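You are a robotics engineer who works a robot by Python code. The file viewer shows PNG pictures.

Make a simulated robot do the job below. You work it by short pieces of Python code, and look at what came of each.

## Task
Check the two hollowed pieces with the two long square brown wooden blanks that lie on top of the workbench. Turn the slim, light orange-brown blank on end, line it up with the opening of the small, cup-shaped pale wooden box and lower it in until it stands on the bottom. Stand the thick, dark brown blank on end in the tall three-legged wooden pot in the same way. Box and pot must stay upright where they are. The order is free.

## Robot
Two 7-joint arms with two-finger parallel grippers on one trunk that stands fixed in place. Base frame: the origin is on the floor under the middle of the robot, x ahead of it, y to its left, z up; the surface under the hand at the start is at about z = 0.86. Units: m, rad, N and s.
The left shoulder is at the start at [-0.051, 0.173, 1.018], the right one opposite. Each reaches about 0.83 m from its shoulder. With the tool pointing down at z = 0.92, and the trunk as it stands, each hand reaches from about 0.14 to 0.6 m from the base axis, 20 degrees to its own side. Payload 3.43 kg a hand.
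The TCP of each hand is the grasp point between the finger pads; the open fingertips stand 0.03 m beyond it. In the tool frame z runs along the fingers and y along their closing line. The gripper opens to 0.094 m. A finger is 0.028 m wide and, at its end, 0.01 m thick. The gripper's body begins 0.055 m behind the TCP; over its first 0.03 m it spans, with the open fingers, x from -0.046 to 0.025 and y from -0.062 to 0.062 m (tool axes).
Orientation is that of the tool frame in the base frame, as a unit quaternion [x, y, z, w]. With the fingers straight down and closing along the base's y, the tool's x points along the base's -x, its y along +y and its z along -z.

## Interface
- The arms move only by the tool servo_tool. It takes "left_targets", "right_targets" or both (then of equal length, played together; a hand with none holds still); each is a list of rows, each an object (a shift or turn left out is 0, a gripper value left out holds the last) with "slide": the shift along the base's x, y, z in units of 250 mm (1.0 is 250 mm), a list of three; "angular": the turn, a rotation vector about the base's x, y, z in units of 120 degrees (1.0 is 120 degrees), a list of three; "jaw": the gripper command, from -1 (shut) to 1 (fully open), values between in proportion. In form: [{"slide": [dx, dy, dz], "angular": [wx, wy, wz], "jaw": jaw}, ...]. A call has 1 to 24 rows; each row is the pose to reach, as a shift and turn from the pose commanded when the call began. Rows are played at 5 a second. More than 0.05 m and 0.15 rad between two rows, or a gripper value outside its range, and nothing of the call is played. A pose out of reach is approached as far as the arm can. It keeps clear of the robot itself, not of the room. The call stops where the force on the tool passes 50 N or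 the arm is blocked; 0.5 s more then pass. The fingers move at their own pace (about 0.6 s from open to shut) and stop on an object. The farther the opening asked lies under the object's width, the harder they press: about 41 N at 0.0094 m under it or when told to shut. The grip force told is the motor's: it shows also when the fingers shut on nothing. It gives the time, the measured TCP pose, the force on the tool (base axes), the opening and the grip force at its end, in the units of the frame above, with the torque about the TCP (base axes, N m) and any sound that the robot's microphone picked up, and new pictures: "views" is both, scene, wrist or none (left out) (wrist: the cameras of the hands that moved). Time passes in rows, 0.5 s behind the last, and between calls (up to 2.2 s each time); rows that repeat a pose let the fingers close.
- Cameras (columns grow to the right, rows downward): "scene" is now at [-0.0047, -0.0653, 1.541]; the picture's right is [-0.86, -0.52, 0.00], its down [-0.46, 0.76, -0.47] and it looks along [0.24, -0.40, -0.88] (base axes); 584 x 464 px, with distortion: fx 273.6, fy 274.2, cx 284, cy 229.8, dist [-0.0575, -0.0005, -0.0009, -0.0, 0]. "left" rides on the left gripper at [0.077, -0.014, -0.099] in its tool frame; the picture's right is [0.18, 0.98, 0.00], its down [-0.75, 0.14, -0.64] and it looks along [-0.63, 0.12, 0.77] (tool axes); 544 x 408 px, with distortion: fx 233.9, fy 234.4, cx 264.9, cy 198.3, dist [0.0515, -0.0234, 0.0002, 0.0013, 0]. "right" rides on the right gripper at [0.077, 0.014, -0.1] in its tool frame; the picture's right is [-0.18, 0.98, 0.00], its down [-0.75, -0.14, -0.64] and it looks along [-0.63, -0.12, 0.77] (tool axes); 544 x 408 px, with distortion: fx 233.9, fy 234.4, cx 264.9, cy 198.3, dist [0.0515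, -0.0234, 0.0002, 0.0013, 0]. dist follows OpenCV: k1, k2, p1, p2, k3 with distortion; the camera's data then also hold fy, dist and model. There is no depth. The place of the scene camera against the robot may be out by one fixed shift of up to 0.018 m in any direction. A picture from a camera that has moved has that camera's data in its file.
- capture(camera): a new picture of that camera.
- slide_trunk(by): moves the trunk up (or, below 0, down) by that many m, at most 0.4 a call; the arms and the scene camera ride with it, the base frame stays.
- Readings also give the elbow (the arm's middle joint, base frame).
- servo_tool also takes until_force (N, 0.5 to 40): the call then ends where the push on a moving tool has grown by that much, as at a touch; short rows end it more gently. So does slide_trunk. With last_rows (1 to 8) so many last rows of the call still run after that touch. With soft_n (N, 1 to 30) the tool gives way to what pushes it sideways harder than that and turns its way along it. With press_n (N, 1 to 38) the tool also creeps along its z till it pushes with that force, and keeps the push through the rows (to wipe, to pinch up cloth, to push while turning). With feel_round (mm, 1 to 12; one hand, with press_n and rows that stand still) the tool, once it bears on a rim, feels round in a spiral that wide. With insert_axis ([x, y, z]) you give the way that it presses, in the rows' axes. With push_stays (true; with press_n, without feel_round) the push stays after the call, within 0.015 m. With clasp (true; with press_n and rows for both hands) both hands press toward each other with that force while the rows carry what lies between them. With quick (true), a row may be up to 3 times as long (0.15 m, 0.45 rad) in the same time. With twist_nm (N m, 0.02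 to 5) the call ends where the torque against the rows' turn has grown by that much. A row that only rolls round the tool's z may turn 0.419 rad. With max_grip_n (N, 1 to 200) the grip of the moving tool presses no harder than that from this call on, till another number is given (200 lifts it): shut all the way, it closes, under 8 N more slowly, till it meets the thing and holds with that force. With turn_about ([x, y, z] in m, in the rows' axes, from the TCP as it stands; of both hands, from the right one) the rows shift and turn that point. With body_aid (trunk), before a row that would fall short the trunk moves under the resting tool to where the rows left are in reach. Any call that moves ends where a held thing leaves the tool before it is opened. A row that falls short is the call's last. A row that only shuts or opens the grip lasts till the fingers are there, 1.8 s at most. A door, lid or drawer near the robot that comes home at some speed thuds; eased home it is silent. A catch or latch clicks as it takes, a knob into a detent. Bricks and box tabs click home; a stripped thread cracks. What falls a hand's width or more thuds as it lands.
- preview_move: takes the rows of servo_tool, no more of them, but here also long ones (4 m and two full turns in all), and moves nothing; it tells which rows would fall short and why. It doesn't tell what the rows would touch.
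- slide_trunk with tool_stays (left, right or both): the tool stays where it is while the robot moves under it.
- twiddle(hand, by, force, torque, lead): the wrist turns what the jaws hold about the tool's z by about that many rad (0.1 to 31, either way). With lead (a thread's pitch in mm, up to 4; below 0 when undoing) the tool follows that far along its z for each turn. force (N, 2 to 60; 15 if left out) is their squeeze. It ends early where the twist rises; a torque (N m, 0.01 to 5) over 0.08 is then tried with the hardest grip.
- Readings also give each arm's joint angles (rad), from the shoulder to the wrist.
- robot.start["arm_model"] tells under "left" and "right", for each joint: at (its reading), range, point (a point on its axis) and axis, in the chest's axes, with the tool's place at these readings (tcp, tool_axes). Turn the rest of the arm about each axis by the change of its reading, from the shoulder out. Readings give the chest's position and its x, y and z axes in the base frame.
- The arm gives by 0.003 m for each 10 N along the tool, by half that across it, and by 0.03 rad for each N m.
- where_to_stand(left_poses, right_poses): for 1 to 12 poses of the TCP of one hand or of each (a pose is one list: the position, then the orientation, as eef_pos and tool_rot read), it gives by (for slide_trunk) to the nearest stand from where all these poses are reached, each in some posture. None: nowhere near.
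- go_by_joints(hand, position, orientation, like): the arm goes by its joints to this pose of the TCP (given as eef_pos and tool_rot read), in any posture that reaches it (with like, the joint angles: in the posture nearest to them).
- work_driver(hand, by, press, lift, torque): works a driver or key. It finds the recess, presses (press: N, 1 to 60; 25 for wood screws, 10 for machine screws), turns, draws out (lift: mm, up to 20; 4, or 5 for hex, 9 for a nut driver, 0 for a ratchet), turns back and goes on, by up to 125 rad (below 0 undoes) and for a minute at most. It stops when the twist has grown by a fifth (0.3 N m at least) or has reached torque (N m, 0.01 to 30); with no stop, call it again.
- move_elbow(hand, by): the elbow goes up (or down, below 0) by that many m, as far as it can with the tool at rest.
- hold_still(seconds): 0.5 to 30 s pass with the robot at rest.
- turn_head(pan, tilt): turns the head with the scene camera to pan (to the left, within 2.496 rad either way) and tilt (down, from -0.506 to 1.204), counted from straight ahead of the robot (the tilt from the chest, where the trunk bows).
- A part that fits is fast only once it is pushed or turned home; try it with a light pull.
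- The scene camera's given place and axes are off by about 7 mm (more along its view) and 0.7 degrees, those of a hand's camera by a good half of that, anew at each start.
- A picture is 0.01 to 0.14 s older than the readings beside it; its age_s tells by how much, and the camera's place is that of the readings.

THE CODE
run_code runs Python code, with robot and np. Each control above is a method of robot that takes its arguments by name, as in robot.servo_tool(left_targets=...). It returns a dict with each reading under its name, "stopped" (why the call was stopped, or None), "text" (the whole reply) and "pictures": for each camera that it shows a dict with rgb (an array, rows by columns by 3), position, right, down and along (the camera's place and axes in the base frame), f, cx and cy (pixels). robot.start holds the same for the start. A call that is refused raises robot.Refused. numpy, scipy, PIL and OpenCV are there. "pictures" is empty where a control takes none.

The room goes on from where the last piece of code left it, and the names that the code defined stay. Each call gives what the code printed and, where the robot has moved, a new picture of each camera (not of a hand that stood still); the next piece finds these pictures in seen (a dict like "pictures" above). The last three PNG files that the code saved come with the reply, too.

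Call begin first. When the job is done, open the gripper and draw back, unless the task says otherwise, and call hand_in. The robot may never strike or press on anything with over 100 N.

Request:
begin()

```text
The code runs in /workdir/runs/start0.
time: 0.0
left_eef_pos: [0.2948, -0.0376, 1.2516]
left_tool_rot: [-0.001, 1.0, 0.0, 0.0]
left_ft_force: [0.4, 0.1, 0.2]
left_torque: [-0.01, 0.01, 0.0]
left_grip_width: 0.0939
left_gripper_force: 0.1
left_joint angles: [-1.157, 0.522, -0.529, 0.829, -0.108, 1.967, 0.616]
left_elbow: [0.0779, 0.1094, 1.3093]
right_eef_pos: [0.239, -0.2717, 1.2518]
right_tool_rot: [0.0, 1.0, 0.0, 0.001]
right_ft_force: [0.1, -0.8, 0.9]
right_torque: [-0.02, 0.0, 0.01]
right_grip_width: 0.094
right_gripper_force: 0.0
right_joint angles: [0.728, -0.244, 0.707, 1.314, -0.194, 1.864, -0.117]
right_elbow: [-0.0345, -0.2333, 1.3364]
trunk travel left (down, up): [-0.294, 0.042]
chest position: [-0.0798, 0.001, 1.0217]
chest axes: [[0.9915, 0.0002, -0.1298], [-0.0002, 1.0, 0.0], [0.1298, 0.0, 0.9915]]
head pan, tilt: [-1.028, 1.086]
at 0 s; pictures: scene, right, left
```

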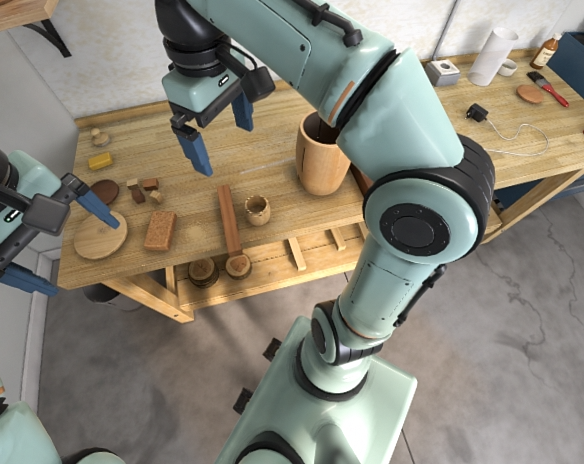

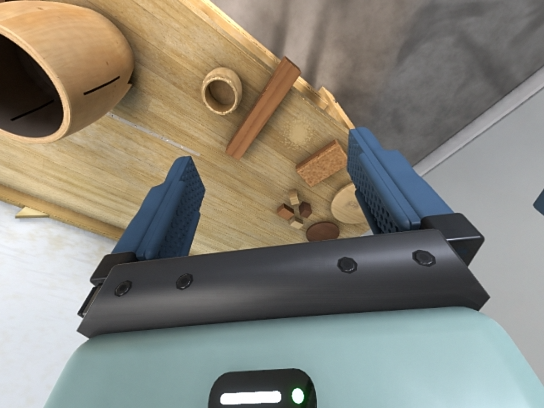

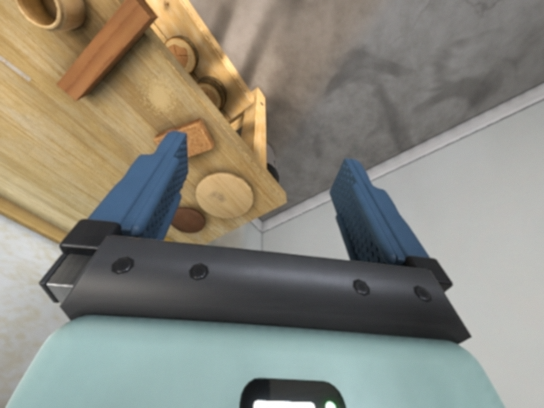

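```python
import numpy as np, cv2, json
from PIL import Image
print(robot.start.keys())
for k,v in robot.start['pictures'].items():
    print(k,{a:(b if a!='rgb' else b.shape) for a,b in v.items()})
print(robot.start['arm_model'])
def save(name,rgb,sc=2,box=None):
    im=Image.fromarray(np.asarray(rgb).astype(np.uint8))
    if box: im=im.crop(box)
    im=im.resize((int(im.width*sc),int(im.height*sc)),Image.LANCZOS); im.save(name)
save('a.png',robot.start['pictures']['scene']['rgb'],3,(40,60,440,340))
save('b.png',robot.start['pictures']['right']['rgb'],3,(0,0,400,260))
```

```text
dict_keys(['stopped', 'text', 'time', 'left_eef_pos', 'left_tool_rot', 'left_ft_force', 'left_torque', 'left_grip_width', 'left_gripper_force', 'left_joint angles', 'left_elbow', 'right_eef_pos', 'right_tool_rot', 'right_ft_force', 'right_torque', 'right_grip_width', 'right_gripper_force', 'right_joint angles', 'right_elbow', 'trunk travel left (down, up)', 'chest position', 'chest axes', 'head pan, tilt', 'pictures', 'arm_model'])
scene {'position': array([-0.0047, -0.0653,  1.541 ]), 'right': array([-0.8559, -0.5171,  0.    ]), 'down': array([-0.4573,  0.7568, -0.4671]), 'along': array([ 0.2416, -0.3998, -0.8842]), 'f': 273.6, 'cx': 284.0, 'cy': 229.8, 'fy': 274.2, 'dist': array([-0.0575, -0.0005, -0.0009, -0.    ,  0.    ]), 'model': 'radial', 'age_s': 0.054, 'rgb': (464, 584, 3)}
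right {'position': array([ 0.1624, -0.2572,  1.3498]), 'right': array([1.867e-01, 9.824e-01, 3.000e-04]), 'down': array([ 0.7523, -0.1431,  0.643 ]), 'along': array([ 0.6318, -0.1198, -0.7659]), 'f': 233.9, 'cx': 264.9, 'cy': 198.3, 'fy': 234.4, 'dist': array([ 0.0515, -0.0234,  0.0002,  0.0013,  0.    ]), 'model': 'radial', 'age_s': 0.029, 'rgb': (408, 544, 3)}
left {'position': array([ 0.2168, -0.0525,  1.3518]), 'right': array([-1.857e-01,  9.826e-01, -2.000e-04]), 'down': array([0.7534, 0.1425, 0.642 ]), 'along': array([ 0.6308,  0.119 , -0.7668]), 'f': 233.9, 'cx': 264.9, 'cy': 198.3, 'fy': 234.4, 'dist': array([ 0.0515, -0.0234,  0.0002,  0.0013,  0.    ]), 'model': 'radial', 'age_s': 0.036, 'rgb': (408, 544, 3)}
{'left': {'at': [-1.15698, 0.5215, -0.52814, 0.82868, -0.10804, 1.96664, 0.61558], 'range': [[-2.25147, 2.25147], [-1.46608, 2.05949], [-2.56563, 2.56563], [0.03491, 2.56563], [-2.86234, 2.86234], [-2.00713, 2.00713], [-3.00197, 3.00197]], 'point': [[0.03, 0.1192, -0.1485], [0.03, 0.1734, 0.0], [0.0494, 0.1608, 0.0939], [0.1216, 0.1098, 0.3046], [0.175, 0.0702, 0.3814], [0.3161, -0.0375, 0.4787], [0.3252, -0.0375, 0.4093]], 'axis': [[0.0, 0.3429, 0.9394], [0.9156, 0.3777, -0.1379], [-0.2003, 0.1312, -0.9709], [0.6152, 0.7881, -0.0204], [-0.6973, 0.5319, -0.4805], [0.572, 0.8169, 0.0742], [-0.1296, 0.0007, 0.9916]], 'slides': [False, False, False, False, False, False, False], 'tcp': [0.3427, -0.0376, 0.2754], 'tool_axes': [[-0.9916, -0.0007, -0.1296], [-0.0006, 1.0, -0.0008], [0.1296, -0.0007, -0.9916]]}, 'right': {'at': [0.72833, -0.24417, 0.70721, 1.31441, -0.19321, 1.86331, -0.11694], 'range': [[-2.25147, 2.25147], [-1.46608, 2.05949], [-2.56563, 2.56563], [0.03491, 2.56563], [-2.86234, 2.86234], [-2.00713, 2.00713], [-3.00197, 3.00197]], 'point': [[0.03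, -0.1192, -0.1485], [0.03, -0.1734, 0.0], [0.0125, -0.191, 0.0935], [0.0067, -0.2344, 0.3177], [0.0779, -0.2507, 0.3884], [0.261, -0.2735, 0.4714], [0.2702, -0.2735, 0.402]], 'axis': [[0.0, 0.3429, -0.9394], [0.6656, 0.7011, 0.2559], [-0.1805, -0.1816, 0.9667], [0.0354, 0.981, 0.1909], [0.9051, -0.1125, 0.4102], [0.1162, 0.9931, 0.016], [0.1307, 0.0007, -0.9914]], 'slides': [False, False, False, False, False, False, False], 'tcp': [0.2878, -0.2734, 0.2682], 'tool_axes': [[-0.9914, 0.0006, -0.1307], [0.0005, 1.0, 0.0008], [0.1307, 0.0007, -0.9914]]}}
at 0 s; pictures: a.png, b.png
```

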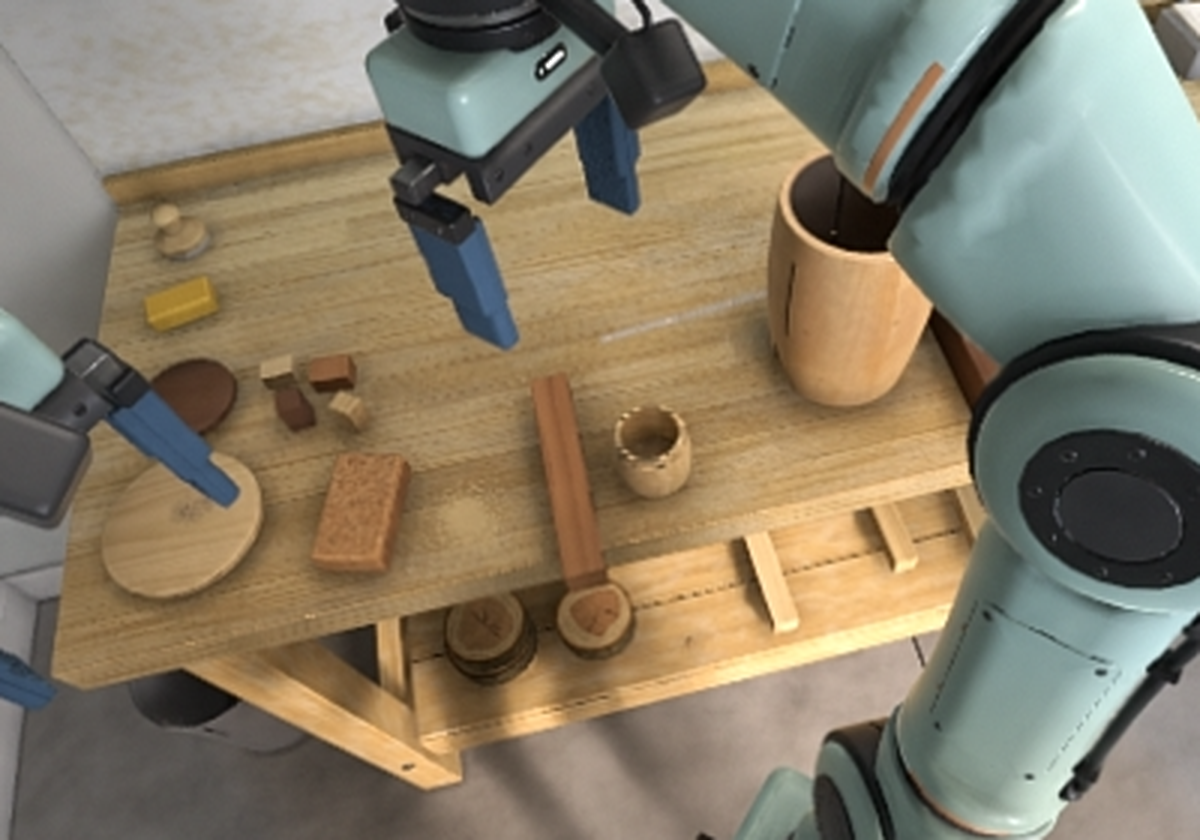

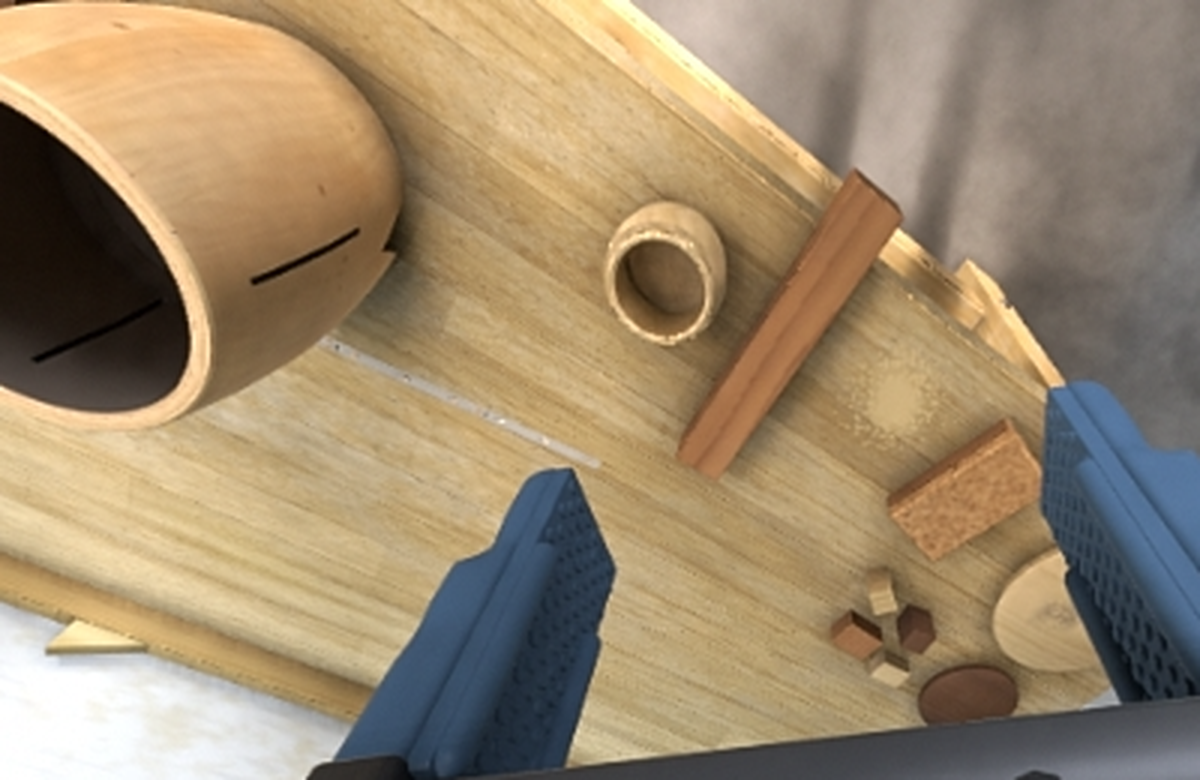

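```python
from scipy.spatial.transform import Rotation as R
np.set_printoptions(precision=4,suppress=True,linewidth=150)
def Kof(c): return np.array([[c['f'],0,c['cx']],[0,c['fy'],c['cy']],[0,0,1.]])
def Rof(c): return np.array([c['right'],c['down'],c['along']],float)
def ray(c,u,v):
    p=cv2.undistortPoints(np.array([[[u,v]]],float),Kof(c),np.array(c['dist'],float))[0,0]
    d=Rof(c).T@np.array([p[0],p[1],1]); return np.array(c['position'],float),d/np.linalg.norm(d)
def onz(c,u,v,z):
    o,d=ray(c,u,v); return o+d*(z-o[2])/d[2]
def proj(c,P):
    P=np.atleast_2d(P).astype(float); q=(P-c['position'])@Rof(c).T
    return cv2.projectPoints(q,np.zeros(3),np.zeros(3),Kof(c),np.array(c['dist'],float))[0][:,0]
def tri(obs):
    A=np.zeros((3,3));b=np.zeros(3)
    for c,u,v in obs:
        o,d=ray(c,u,v);M=np.eye(3)-np.outer(d,d);A+=M;b+=M@o
    p=np.linalg.solve(A,b)
    return p,[np.round(proj(c,p)[0]-[u,v],1) for c,u,v in obs]
P0=robot.start['pictures']; S0,R0,L0=P0['scene'],P0['right'],P0['left']
def s(u,v): return (S0,40+u/3,60+v/3)
def r(u,v): return (R0,u/3,v/3)
print('slim far end', tri([s(550,378),r(697,467),(L0,67,92)]))
print('slim near end', tri([s(585,575),r(880,193),(L0,145,8)]))
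print('cup rim', tri([s(650,433),r(660,287)]))
print('cork', tri([s(362,510),r(970,492)]))
print('disc', tri([s(183,525),(L0,224,195)]))
print('darkdisc', tri([s(190,395),r(968,697),(L0,188,219)]))
for nm,uv in dict(potrimL=(780,195),potrimfront=(850,258),potbase=(845,405),dark1=(935,320),dark2=(975,400),edge1=(55,680),edge2=(965,462),back1=(110,200),back2=(720,80)).items():
    print(nm,onz(*s(*uv),0.86),onz(*s(*uv),1.05))
```

```text
slim far end (array([ 0.4069, -0.3834,  0.892 ]), [array([-3.2,  0.9]), array([-2.8,  0.9]), array([-1.3, -4.1])])
slim near end (array([ 0.2566, -0.2317,  0.8874]), [array([-4.1,  1.3]), array([-3.8,  0.7]), array([-2.1, -5.9])])
cup rim (array([ 0.2587, -0.3534,  0.955 ]), [array([-2.7,  0. ]), array([-3.3, -3.3])])
cork (array([ 0.4534, -0.1826,  0.9046]), [array([-1. , -0.6]), array([-0.3, -1.3])])
disc (array([ 0.7028, -0.0918,  0.7725]), [array([ 0.1, -0.6]), array([ 0.5, -0.3])])
darkdisc (array([ 0.7266, -0.1867,  0.8694]), [array([-2.2,  1.4]), array([-0.5,  0.7]), array([-1.9, -1.4])])
potrimL [ 0.3504 -0.7632  0.86  ] [ 0.2514 -0.5685  1.05  ]
potrimfront [ 0.2329 -0.7156  0.86  ] [ 0.1666 -0.5342  1.05  ]
potbase [ 0.1453 -0.5337  0.86  ] [ 0.1035 -0.403   1.05  ]
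dark1 [ 0.1133 -0.6829  0.86  ] [ 0.0804 -0.5106  1.05  ]
dark2 [ 0.0349 -0.6081  0.86  ] [ 0.0239 -0.4566  1.05  ]
edge1 [0.6045 0.0816 0.86  ] [0.4345 0.0406 1.05  ]
edge2 [ 0.0143 -0.5349  0.86  ] [ 0.009  -0.4039  1.05  ]
back1 [ 1.0647 -0.3443  0.86  ] [ 0.7663 -0.2664  1.05  ]
back2 [ 0.5264 -0.9136  0.86  ] [ 0.3782 -0.6769  1.05  ]
at 0 s; pictures: none, as the robot has not moved
```

```python
ST={'last':robot.start}
def upd(res):
    if 'right_eef_pos' in res: ST['last']=res
    return res
def pose(h='right'):
    l=ST['last']; return np.array(l[h+'_eef_pos'],float),R.from_quat(l[h+'_tool_rot'])
def brief(res,h='right'):
    print('t',res['time'],'stop:',res['stopped'],'| pos',np.array(res[h+'_eef_pos']),'rot',np.array(res[h+'_tool_rot']),'F',res[h+'_ft_force'],'T',res[h+'_torque'],'w',res[h+'_grip_width'],'gf',res[h+'_gripper_force'],'\n   q',res[h+'_joint angles'],'elbow',res[h+'_elbow'], {k:v for k,v in res.items() if 'sound' in k or 'heard' in k})
def ori(yaw,pitch=0,roll=0):
    # yaw: heading (deg) of the tool's -x when it points down; pitch>0 swings the fingers toward that heading
    return R.from_euler('z',yaw,degrees=True)*R.from_euler('y',-pitch,degrees=True)*R.from_euler('x',roll,degrees=True)*R.from_quat([0,1,0,0])
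def row(dp,rv,jaw=None):
    d={'slide':[float(x) for x in np.array(dp)/0.25],'angular':[float(x) for x in np.array(rv)/np.radians(120)]}
    if jaw is not None: d['jaw']=float(jaw)
    return d
def mkrows(p,Rt,h='right',step=0.03,astep=0.1,jaw=None,hold=1,frm=None):
    p0,Rc=frm or pose(h)
    dp=np.array(p)-p0; rv=(Rt*Rc.inv()).as_rotvec()
    n=int(max(1,np.ceil(np.linalg.norm(dp)/step),np.ceil(np.linalg.norm(rv)/astep)))
    return [row(dp*(i+1)/n,rv*(i+1)/n,jaw) for i in range(n)]
def go(p,Rt=None,h='right',step=0.03,astep=0.1,jaw=None,views='none',quiet=False,**kw):
    while True:
        p0,Rc=pose(h)
        if Rt is None: Rt=Rc
        rows=mkrows(p,Rt,h,step,astep,jaw)
        more=len(rows)>23
        rows=rows[:23]
        if not more and 'until_force' not in kw: rows.append(rows[-1])
        a={h+'_targets':rows}; a.update(kw)
        if views!='none' and not more: a['views']=views
        res=upd(robot.servo_tool(**a))
        if res['stopped'] or not more: break
        if np.linalg.norm(pose(h)[0]-p0)<0.01 and (pose(h)[1]*Rc.inv()).magnitude()<0.05: break
    if not quiet: brief(res,h)
    e=np.linalg.norm(pose(h)[0]-p); ea=(pose(h)[1]*Rt.inv()).magnitude()
    if e>0.003 or ea>0.02: print('   !! off by',round(e,4),round(ea,3)); print(res['text'][:400]) if not quiet else None
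    return res
def prev(poses,h='right'):
    p0,Rc=pose(h)
    rows=[row(np.array(p)-p0,(Rt*Rc.inv()).as_rotvec()) for p,Rt in poses]
    res=robot.preview_move(**{h+'_targets':rows}); print(res['text']); return res
print(ori(0).as_quat(), ori(-45,30).as_matrix())
prev([((0.15,-0.45,1.28),ori(-60,-10)),((0.05,-0.55,1.28),ori(-90,-15))])
```

```text
[0. 1. 0. 0.] [[-0.6124  0.7071  0.3536]
 [ 0.6124  0.7071 -0.3536]
 [-0.5    -0.     -0.866 ]]
right hand would fall short: row 1, 2 (row 1: joint 6 at its end (1 is at the shoulder); short by 0.089 m and 0.471 rad; no clear posture reaches the last pose from here; it does with the tool turned by [-0.367, -0.349, -0.105] rad about the base axes; with body_aid the robot looks for a place from which the rows are in reach)
at 0 s; pictures: scene
```

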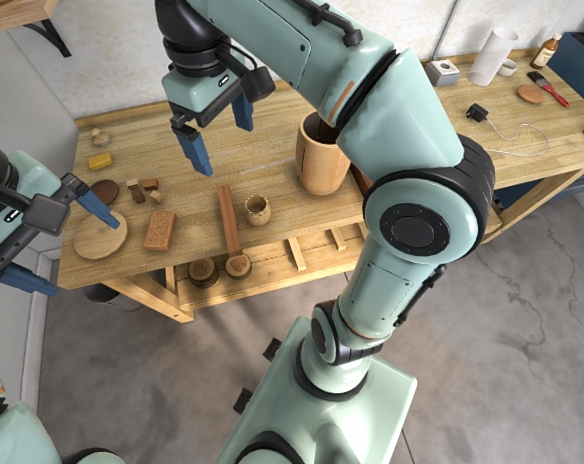

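```python
from scipy.optimize import least_squares
AM=robot.start['arm_model']
def chest(l=None):
    l=l or ST['last']; return np.array(l['chest position'],float),R.from_matrix(np.array(l['chest axes'],float).T).as_matrix()
def rod(a,t):
    K=np.array([[0,-a[2],a[1]],[a[2],0,-a[0]],[-a[1],a[0],0]]);return np.eye(3)+np.sin(t)*K+(1-np.cos(t))*K@K
AMn={h:dict(at=np.array(m['at']),pt=np.array(m['point']),ax=np.array([np.array(a)/np.linalg.norm(a) for a in m['axis']]),tcp=np.array(m['tcp']),Rt=R.from_matrix(np.array(m['tool_axes']).T).as_matrix(),rng=np.array(m['range'])) for h,m in AM.items()}
def fk(q,h='right',ch=None,pts=False):
    m=AMn[h];cp,cR=ch or chest()
    Rr=np.eye(3);t=np.zeros(3);J=[]
    for i in range(7):
        J.append(cp+cR@(Rr@m['pt'][i]+t))
        Ri=rod(m['ax'][i],q[i]-m['at'][i]);ti=m['pt'][i]-Ri@m['pt'][i]
        t=Rr@ti+t;Rr=Rr@Ri
    p=cp+cR@(Rr@m['tcp']+t);Ro=cR@Rr@m['Rt']
    return (p,Ro,np.array(J)) if pts else (p,Ro)
def ik(p,Rt,q0,h='right',ch=None,w=0.002,marg=0.03):
    m=AMn[h];Rm=Rt.as_matrix();q0=np.array(q0,float);ch=ch or chest()
    lo,hi=m['rng'][:,0]+marg,m['rng'][:,1]-marg
    def f(q):
        a,b=fk(q,h,ch);return np.r_[a-p,0.3*R.from_matrix(b@Rm.T).as_rotvec(),w*(q-q0)]
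    s_=least_squares(f,np.clip(q0,lo+1e-4,hi-1e-4),bounds=(lo,hi),max_nfev=60)
    return s_.x,np.linalg.norm(s_.fun[:6])
def qnow(h='right'): return np.array(ST['last'][h+'_joint angles'])
print(fk(qnow(),pts=True))
print(fk(qnow('left'),'left')[0])
for p,o in [((0.15,-0.45,1.28),(-60,20)),((0.1,-0.45,1.22),(-70,10)),((0.05,-0.5,1.2),(-80,10)),((0.0,-0.52,1.15),(-80,0)),((0.2,-0.3,1.15),(-45,0))]:
    print(p,o,ik(np.array(p),ori(*o),qnow()))
```

```text
(array([ 0.2403, -0.2725,  1.2503]), array([[-1.    ,  0.0005,  0.0005],
       [ 0.0005,  1.    ,  0.0002],
       [-0.0005,  0.0002, -1.    ]]), array([[-0.0693, -0.1182,  0.8706],
       [-0.05  , -0.1724,  1.0178],
       [-0.0552, -0.19  ,  1.1128],
       [-0.0318, -0.2334,  1.3358],
       [ 0.0479, -0.2497,  1.3967],
       [ 0.2402, -0.2725,  1.4553],
       [ 0.2403, -0.2725,  1.3853]]))
[ 0.2958 -0.0364  1.25  ]
(0.15, -0.45, 1.28) (-60, 20) (array([ 0.9666, -0.4528,  0.1978,  1.3405, -0.1444,  1.5639,  0.2039]), np.float64(1.327981862438843e-05))
(0.1, -0.45, 1.22) (-70, 10) (array([ 1.0429, -0.5008,  0.089 ,  1.5558, -0.0867,  1.553 ,  0.2235]), np.float64(1.658188444735382e-05))
(0.05, -0.5, 1.2) (-80, 10) (array([ 1.13  , -0.4418, -0.0622,  1.5557, -0.0622,  1.4823,  0.1736]), np.float64(1.7372401094274956e-05))
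(0.0, -0.52, 1.15) (-80, 0) (array([ 1.2342, -0.3185, -0.1922,  1.5815,  0.0203,  1.5091, -0.052 ]), np.float64(1.7997060345337353e-05))
(0.2, -0.3, 1.15) (-45, 0) (array([ 0.9213, -0.4935,  0.5225,  1.8122, -0.0219,  1.4971,  0.3417]), np.float64(1.8904155124644318e-05))
at 0 s; pictures: none, as the robot has not moved
```

```python
VIEWS=[]
def snap(cam='right',tag=''):
    res=robot.capture(camera=cam); c=res['pictures'][cam]; c['tag']=tag; c['cam']=cam
    c['tcp']=pose(cam)[0] if cam!='scene' else None; c['rot']=pose(cam)[1] if cam!='scene' else None
    VIEWS.append(c); return c
tgt=(np.array([0.08,-0.55,1.23]),ori(-70,0))
print(ik(*tgt,qnow()))
prev([tgt])
go(*tgt)
c=snap(tag='pot1'); save('a.png',c['rgb'],2)
```

```text
(array([ 1.2629, -0.0915,  0.0318,  1.0065,  0.0123,  1.8541, -0.0261]), np.float64(1.9289915747867396e-05))
every row is in reach
t 3.2 stop: None | pos [ 0.0804 -0.5526  1.2282] rot [ 0.572  0.821 -0.001 -0.003] F [-0.6, 0.8, -0.8] T [-0.01, 0.0, 0.0] w 0.094 gf 0.1 
   q [1.061, -0.086, -0.133, 1.002, -0.019, 1.855, -0.007] elbow [-0.0125, -0.2911, 1.3145] {}
   !! off by 0.0032 0.008
time: 3.2
left_eef_pos: [0.2947, -0.0373, 1.2516]
left_tool_rot: [-0.001, 1.0, -0.001, 0.0]
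left_ft_force: [-0.5, 0.1, -0.3]
left_torque: [0.01, -0.02, 0.03]
left_grip_width: 0.0939
left_gripper_force: 0.2
left_joint angles: [-1.157, 0.522, -0.529, 0.829, -0.108, 1.967, 0.616]
left_elbow: [0.0779, 0.1094, 1.3093]
right_eef_pos: [0.0804, -0.5526, 1.2282]
right_tool_rot: [0.572, 0.821, -0.001, -0.00
at 3 s; pictures: scene, right, a.png
```

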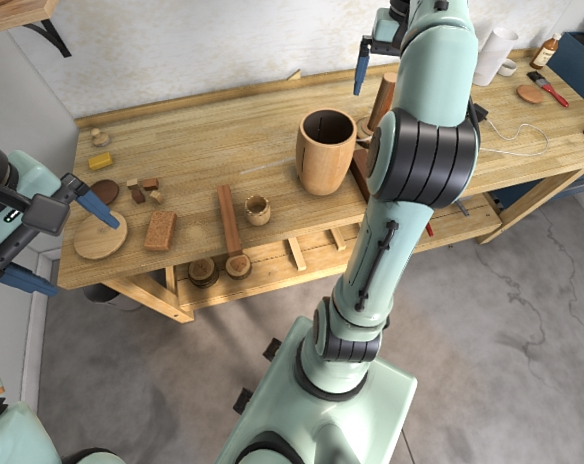

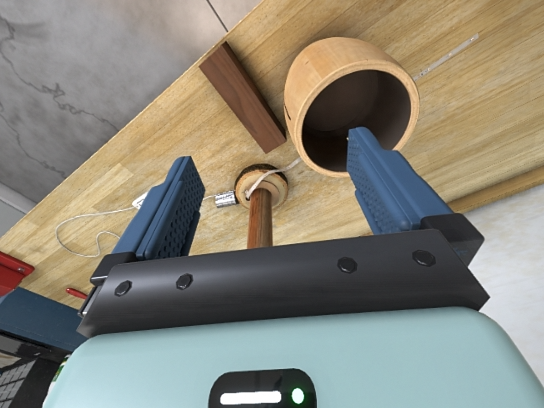

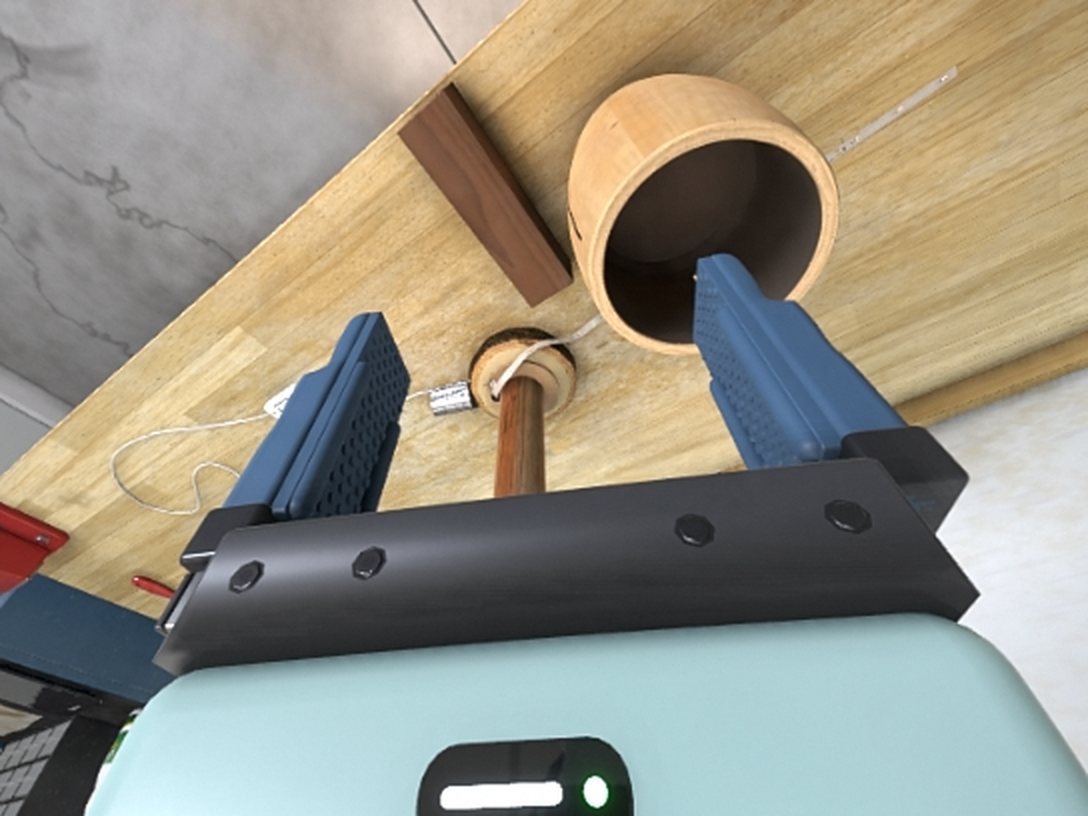

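```python
cs=snap('scene','s1'); save('a.png',cs['rgb'],4,(270,40,470,230))
for tag,tgt in [('pot2',(np.array([0.0,-0.48,1.19]),ori(-60,5)))]:
    print(ik(*tgt,qnow()))
    go(*tgt)
    c=snap(tag=tag); save('b.png',c['rgb'],2)
```

```text
(array([ 1.0289, -0.502 , -0.2462,  1.6246, -0.0721,  1.5479, -0.267 ]), np.float64(2.3525748598278153e-05))
t 4.7 stop: None | pos [ 0.0005 -0.4809  1.1917] rot [ 0.502  0.864 -0.018  0.04 ] F [0.6, 0.9, 0.5] T [-0.03, -0.01, 0.06] w 0.094 gf 0.0 
   q [1.1, -0.497, -0.218, 1.625, -0.033, 1.55, -0.297] elbow [-0.0731, -0.1724, 1.3434] {}
at 5 s; pictures: scene, right, a.png, b.png
```

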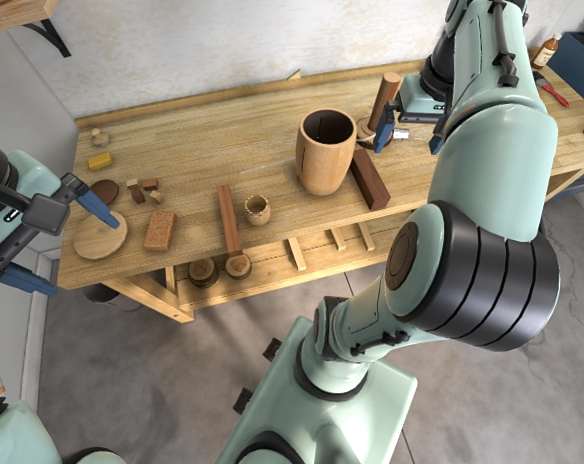

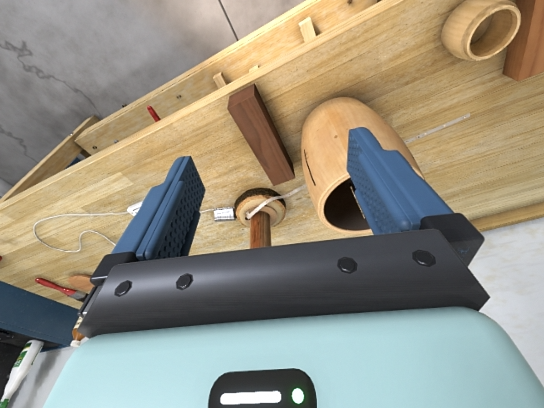

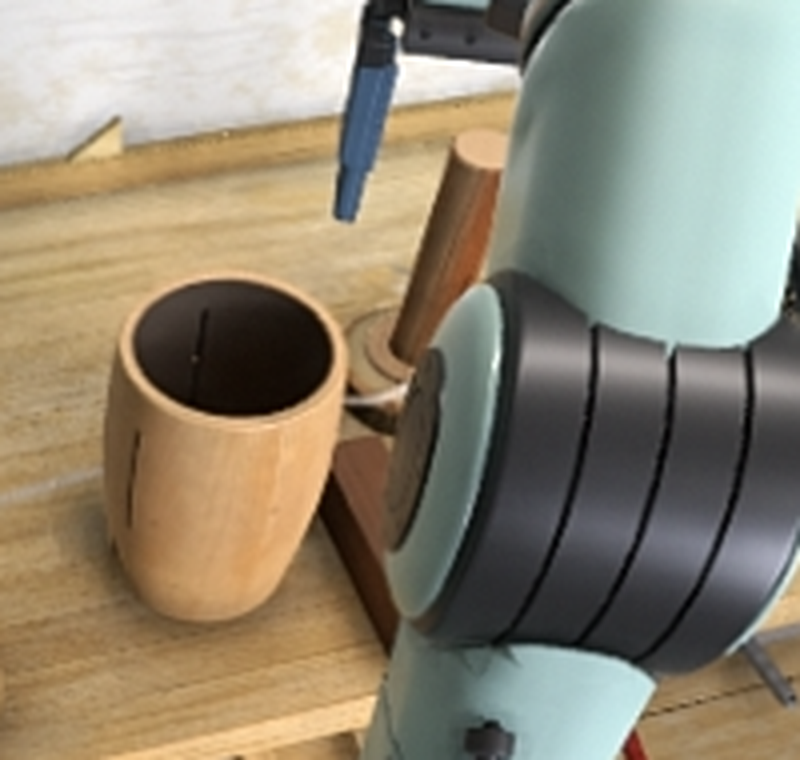

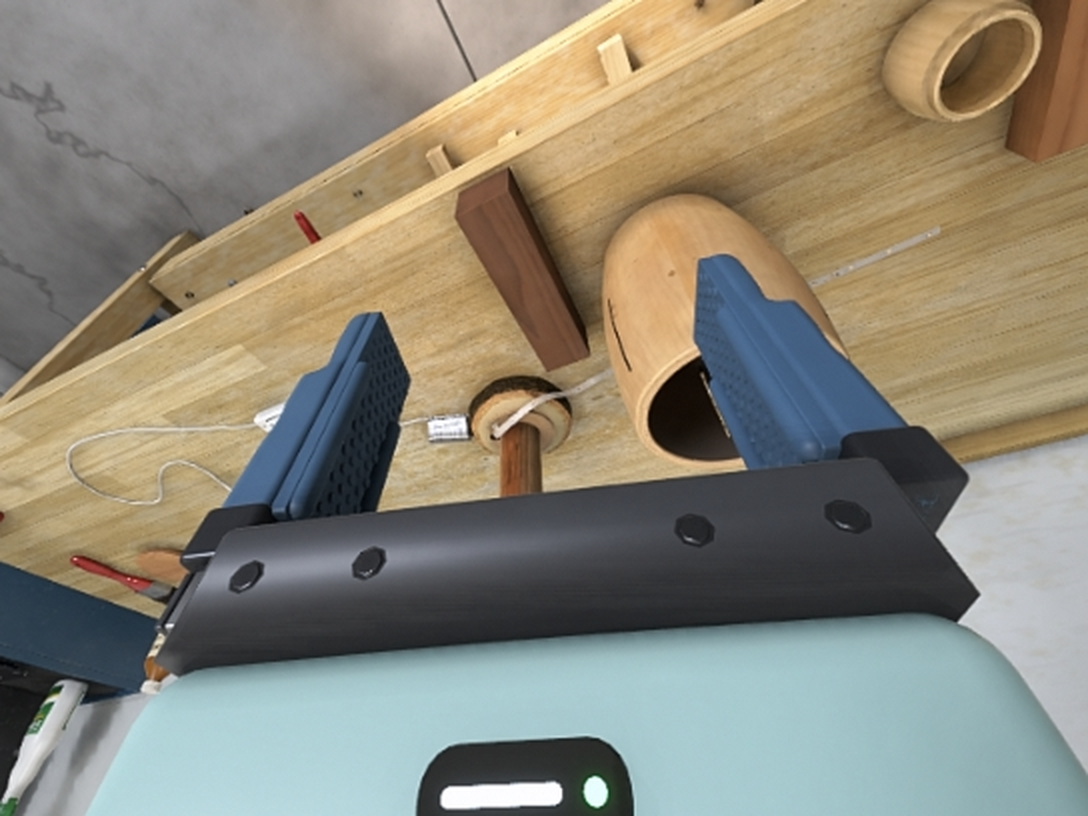

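```python
S2=snap('scene','s2'); save('a.png',S2['rgb'],6,(280,60,440,220))
V1=[v for v in VIEWS if v['tag']=='pot1'][0];V2=[v for v in VIEWS if v['tag']=='pot2'][0]
save('b.png',V1['rgb'],5,(180,20,430,220))
save('c.png',V2['rgb'],5,(200,60,440,240))
```

```text
at 5 s; pictures: a.png, b.png, c.png
```

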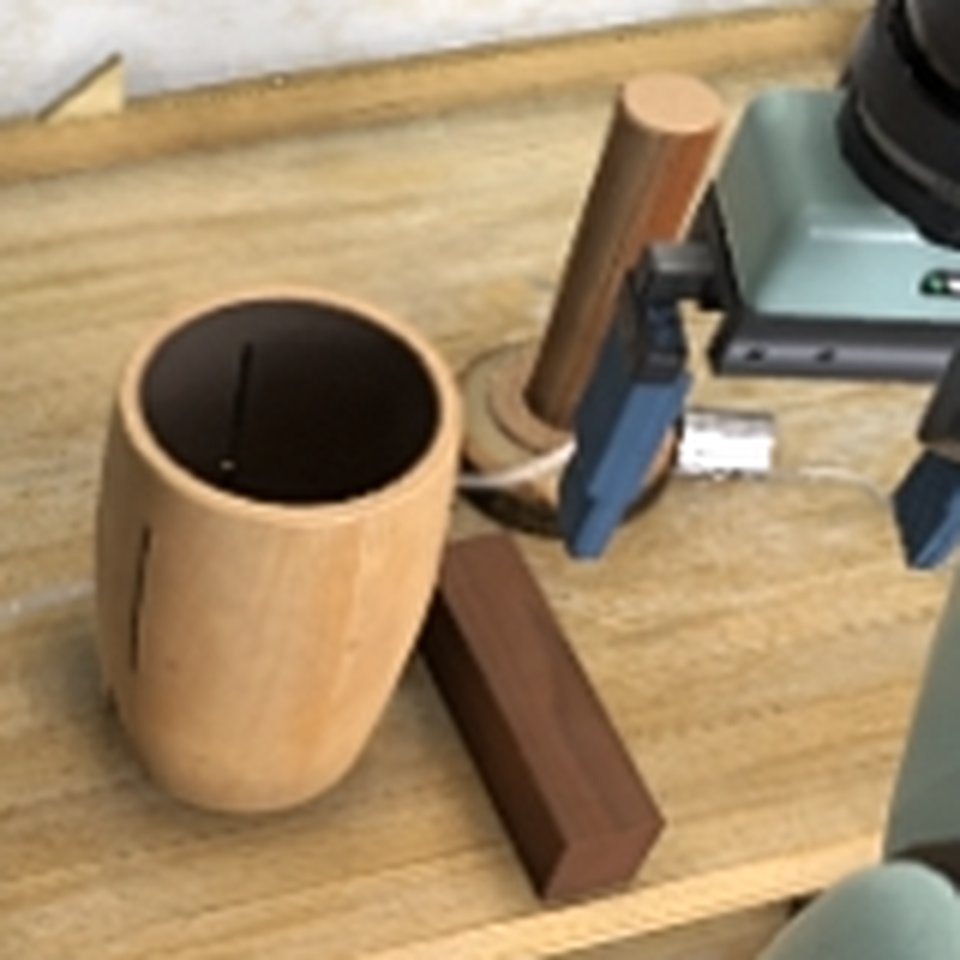

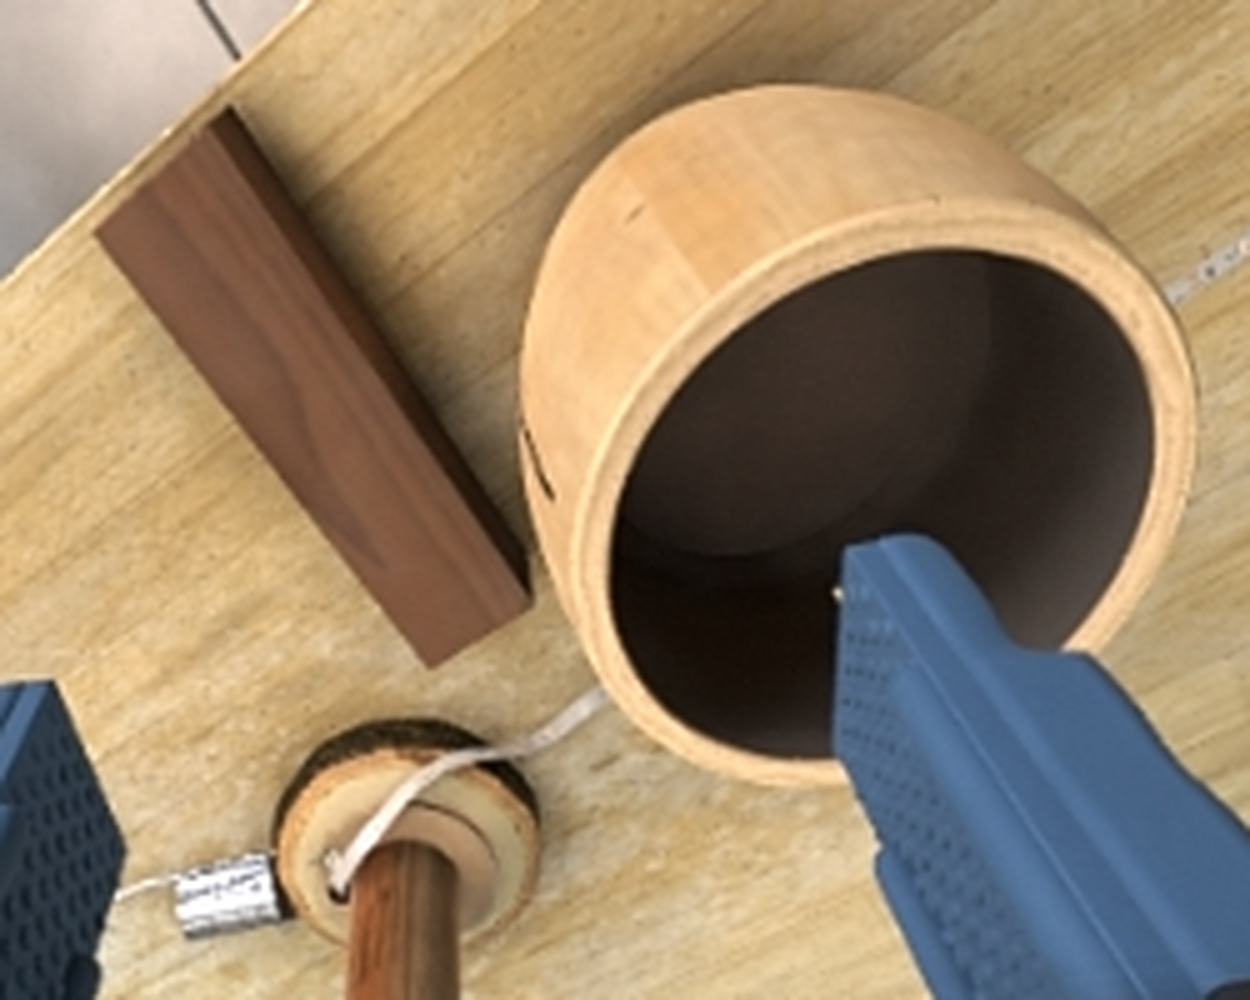

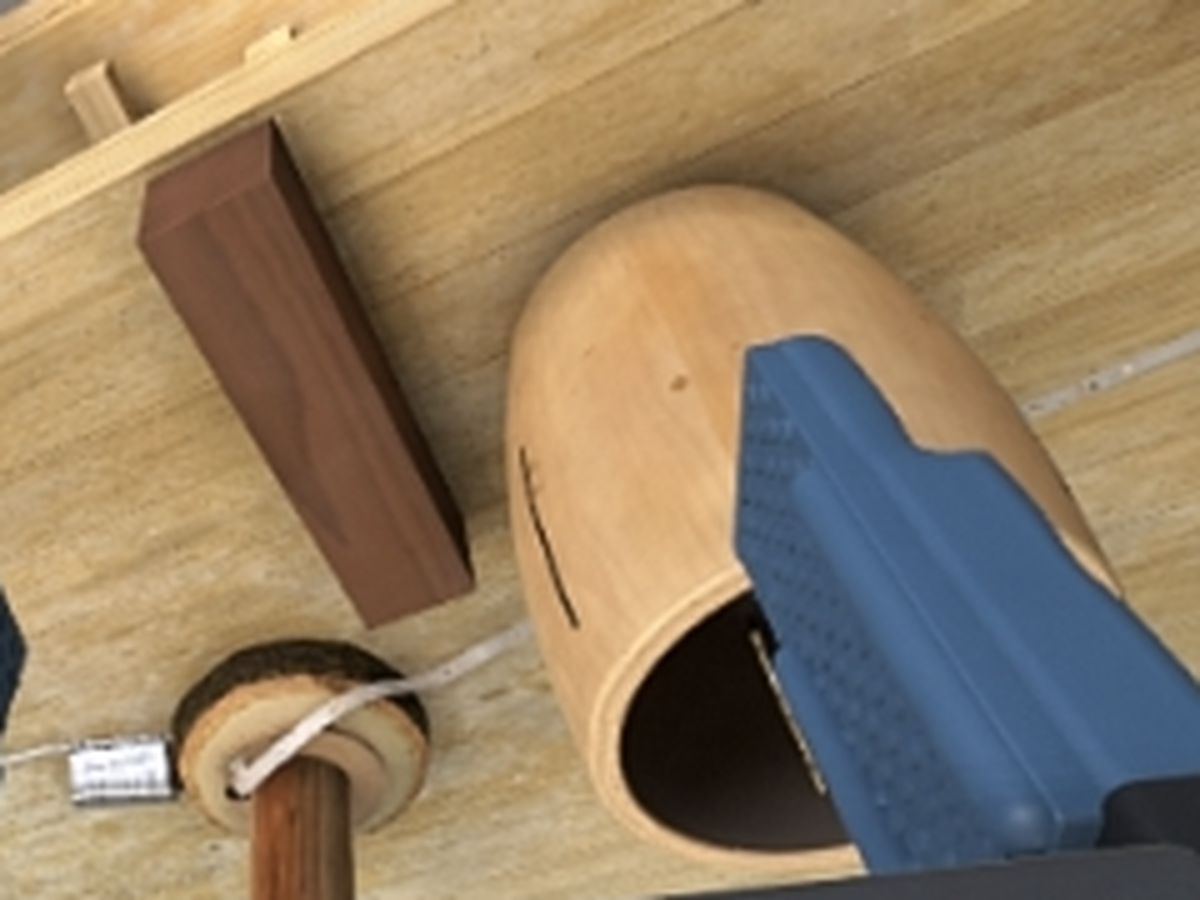

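```python
def px(c,x0,y0,sc): return lambda U,V:(c,x0+(U+.5)/sc-.5,y0+(V+.5)/sc-.5)
a=px(S2,280,60,6);b=px(V1,180,20,5);c_=px(V2,200,60,5)
T={}
for nm,o in dict(nearR=[b(95,235),c_(138,243),a(665,826)],nearL=[b(211,127),c_(270,177),a(570,843)],farR=[b(430,668),c_(368,629),a(503,531)],farL=[b(532,603),c_(474,586),a(440,547)],nearLbot=[b(231,104),c_(274,118),a(543,903)]).items():
    print(nm,tri(o[:2]),tri(o)); T[nm]=tri(o[:2])[0]
print(np.linalg.norm(T['nearR']-T['nearL']),np.linalg.norm(T['farR']-T['farL']),np.linalg.norm(T['nearR']-T['farR']),np.linalg.norm(T['nearL']-T['farL']))
def fitcirc(obs,x0):
    def f(x): return [np.linalg.norm(onz(*o,x[2])[:2]-x[:2])-x[3] for o in obs]
    s_=least_squares(f,x0); return s_.x,np.abs(s_.fun).max()
rim1=[b(*p) for p in [(610,560),(625,480),(680,375),(760,300),(850,260),(950,248),(1050,268),(1125,340),(1155,430),(1140,520),(1100,600),(640,680),(700,735),(790,760)]]
rim2=[c_(*p) for p in [(621,745),(640,685),(690,630),(745,592),(640,802),(700,838),(780,850)]]
rim3=[a(*p) for p in [(140,400),(170,340),(280,298),(380,330),(440,405),(400,475),(300,505),(190,472)]]
print('pot inner',fitcirc(rim1+rim2,[0.17,-0.56,1.05,0.05]),fitcirc(rim1+rim2+rim3,[0.17,-0.56,1.05,0.05]))
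print('post base',tri([b(405,865),c_(300,775),a(565,405)]))
pb=tri([b(405,865),c_(300,775)])[0]; print(pb)
for z in (1.05,1.1,1.15,1.2): print(z,onz(*a(672,102),z))
```

```text
nearR (array([-0.0258, -0.5727,  0.9028]), [array([ 0.4, -0.4]), array([-0.5,  0.3])]) (array([-0.0261, -0.5639,  0.9364]), [array([-4.9, -2.3]), array([-1.5,  4.5]), array([-3.6,  0.7])])
nearL (array([ 0.0092, -0.5378,  0.9042]), [array([ 0.2, -0.1]), array([-0.2,  0.1])]) (array([ 0.0064, -0.5306,  0.9408]), [array([-5.4, -2.8]), array([-0.8,  4.8]), array([-3.2,  0.5])])
farR (array([ 0.1055, -0.7063,  0.9033]), [array([ 0.2, -0.2]), array([-0.2,  0.1])]) (array([ 0.0984, -0.6867,  0.9383]), [array([-1.8, -0.7]), array([0.8, 4. ]), array([-1. ,  2.1])])
farL (array([ 0.1409, -0.6733,  0.8992]), [array([ 0.3, -0.3]), array([-0.3,  0.2])]) (array([ 0.1229, -0.646 ,  0.9526]), [array([-4.3, -2.5]), array([0. , 5.5]), array([-2.7,  1.4])])
nearLbot (array([ 0.0094, -0.537 ,  0.8566]), [array([ 0.4, -0.4]), array([-0.4,  0.3])]) (array([ 0.006 , -0.5303,  0.894 ]), [array([-4.8, -2.8]), array([-1.4,  4. ]), array([-3.3,  0.1])])
0.04941405523334964 0.04857399883060134 0.1872804716248038 0.18902501558180576
pot inner (array([ 0.1898, -0.5723,  1.0547,  0.0618]), np.float64(0.0020784036980642726)) (array([ 0.1775, -0.5652,  1.0762,  0.0579]), np.float64(0.01520086667959817))
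post base (array([ 0.1043, -0.7867,  0.9335]), [array([-1.7,  0.2]), array([1.3, 4.6]), array([-1.1,  3.4])])
[ 0.1124 -0.8196  0.8901]
1.05 [ 0.121  -0.8961  1.05  ]
1.1 [ 0.1082 -0.8115  1.1   ]
1.15 [ 0.0954 -0.7268  1.15  ]
1.2 [ 0.0826 -0.6422  1.2   ]
at 5 s; pictures: none, as the robot has not moved
```

```python
tgt=(np.array([0.185,-0.60,1.17]),ori(-50,-10))
print(ik(*tgt,qnow()))
go(*tgt)
V3=snap(tag='pot3')
def gam(rgb,g=0.45): return (255*(np.asarray(rgb)/255.)**g).astype(np.uint8)
save('a.png',gam(V3['rgb']),3,(80,0,460,280))
save('b.png',gam(V1['rgb']),5,(180,20,430,220))
```

```text
(array([ 0.8059,  0.3105, -0.2826,  0.6282, -0.0035,  1.9771, -0.2082]), np.float64(0.01839804077249832))
t 6.9 stop: None | pos [ 0.17   -0.5886  1.1699] rot [ 0.43   0.9    0.032 -0.068] F [0.2, 0.6, -0.2] T [0.03, -0.04, 0.04] w 0.094 gf 0.0 
   q [0.836, 0.298, -0.257, 0.616, -0.005, 2.014, -0.201] elbow [0.059, -0.3672, 1.2525] {}
   !! off by 0.0188 0.031
time: 6.9
left_eef_pos: [0.2947, -0.0378, 1.2515]
left_tool_rot: [-0.001, 1.0, 0.0, 0.0]
left_ft_force: [0.7, 0.2, -0.6]
left_torque: [0.01, 0.01, 0.03]
left_grip_width: 0.0939
left_gripper_force: 0.1
left_joint angles: [-1.157, 0.522, -0.529, 0.827, -0.108, 1.967, 0.616]
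left_elbow: [0.0818, 0.1093, 1.3072]
right_eef_pos: [0.17, -0.5886, 1.1699]
right_tool_rot: [0.43, 0.9, 0.032, -0.068]
right_ft
at 7 s; pictures: scene, right, a.png, b.png
```

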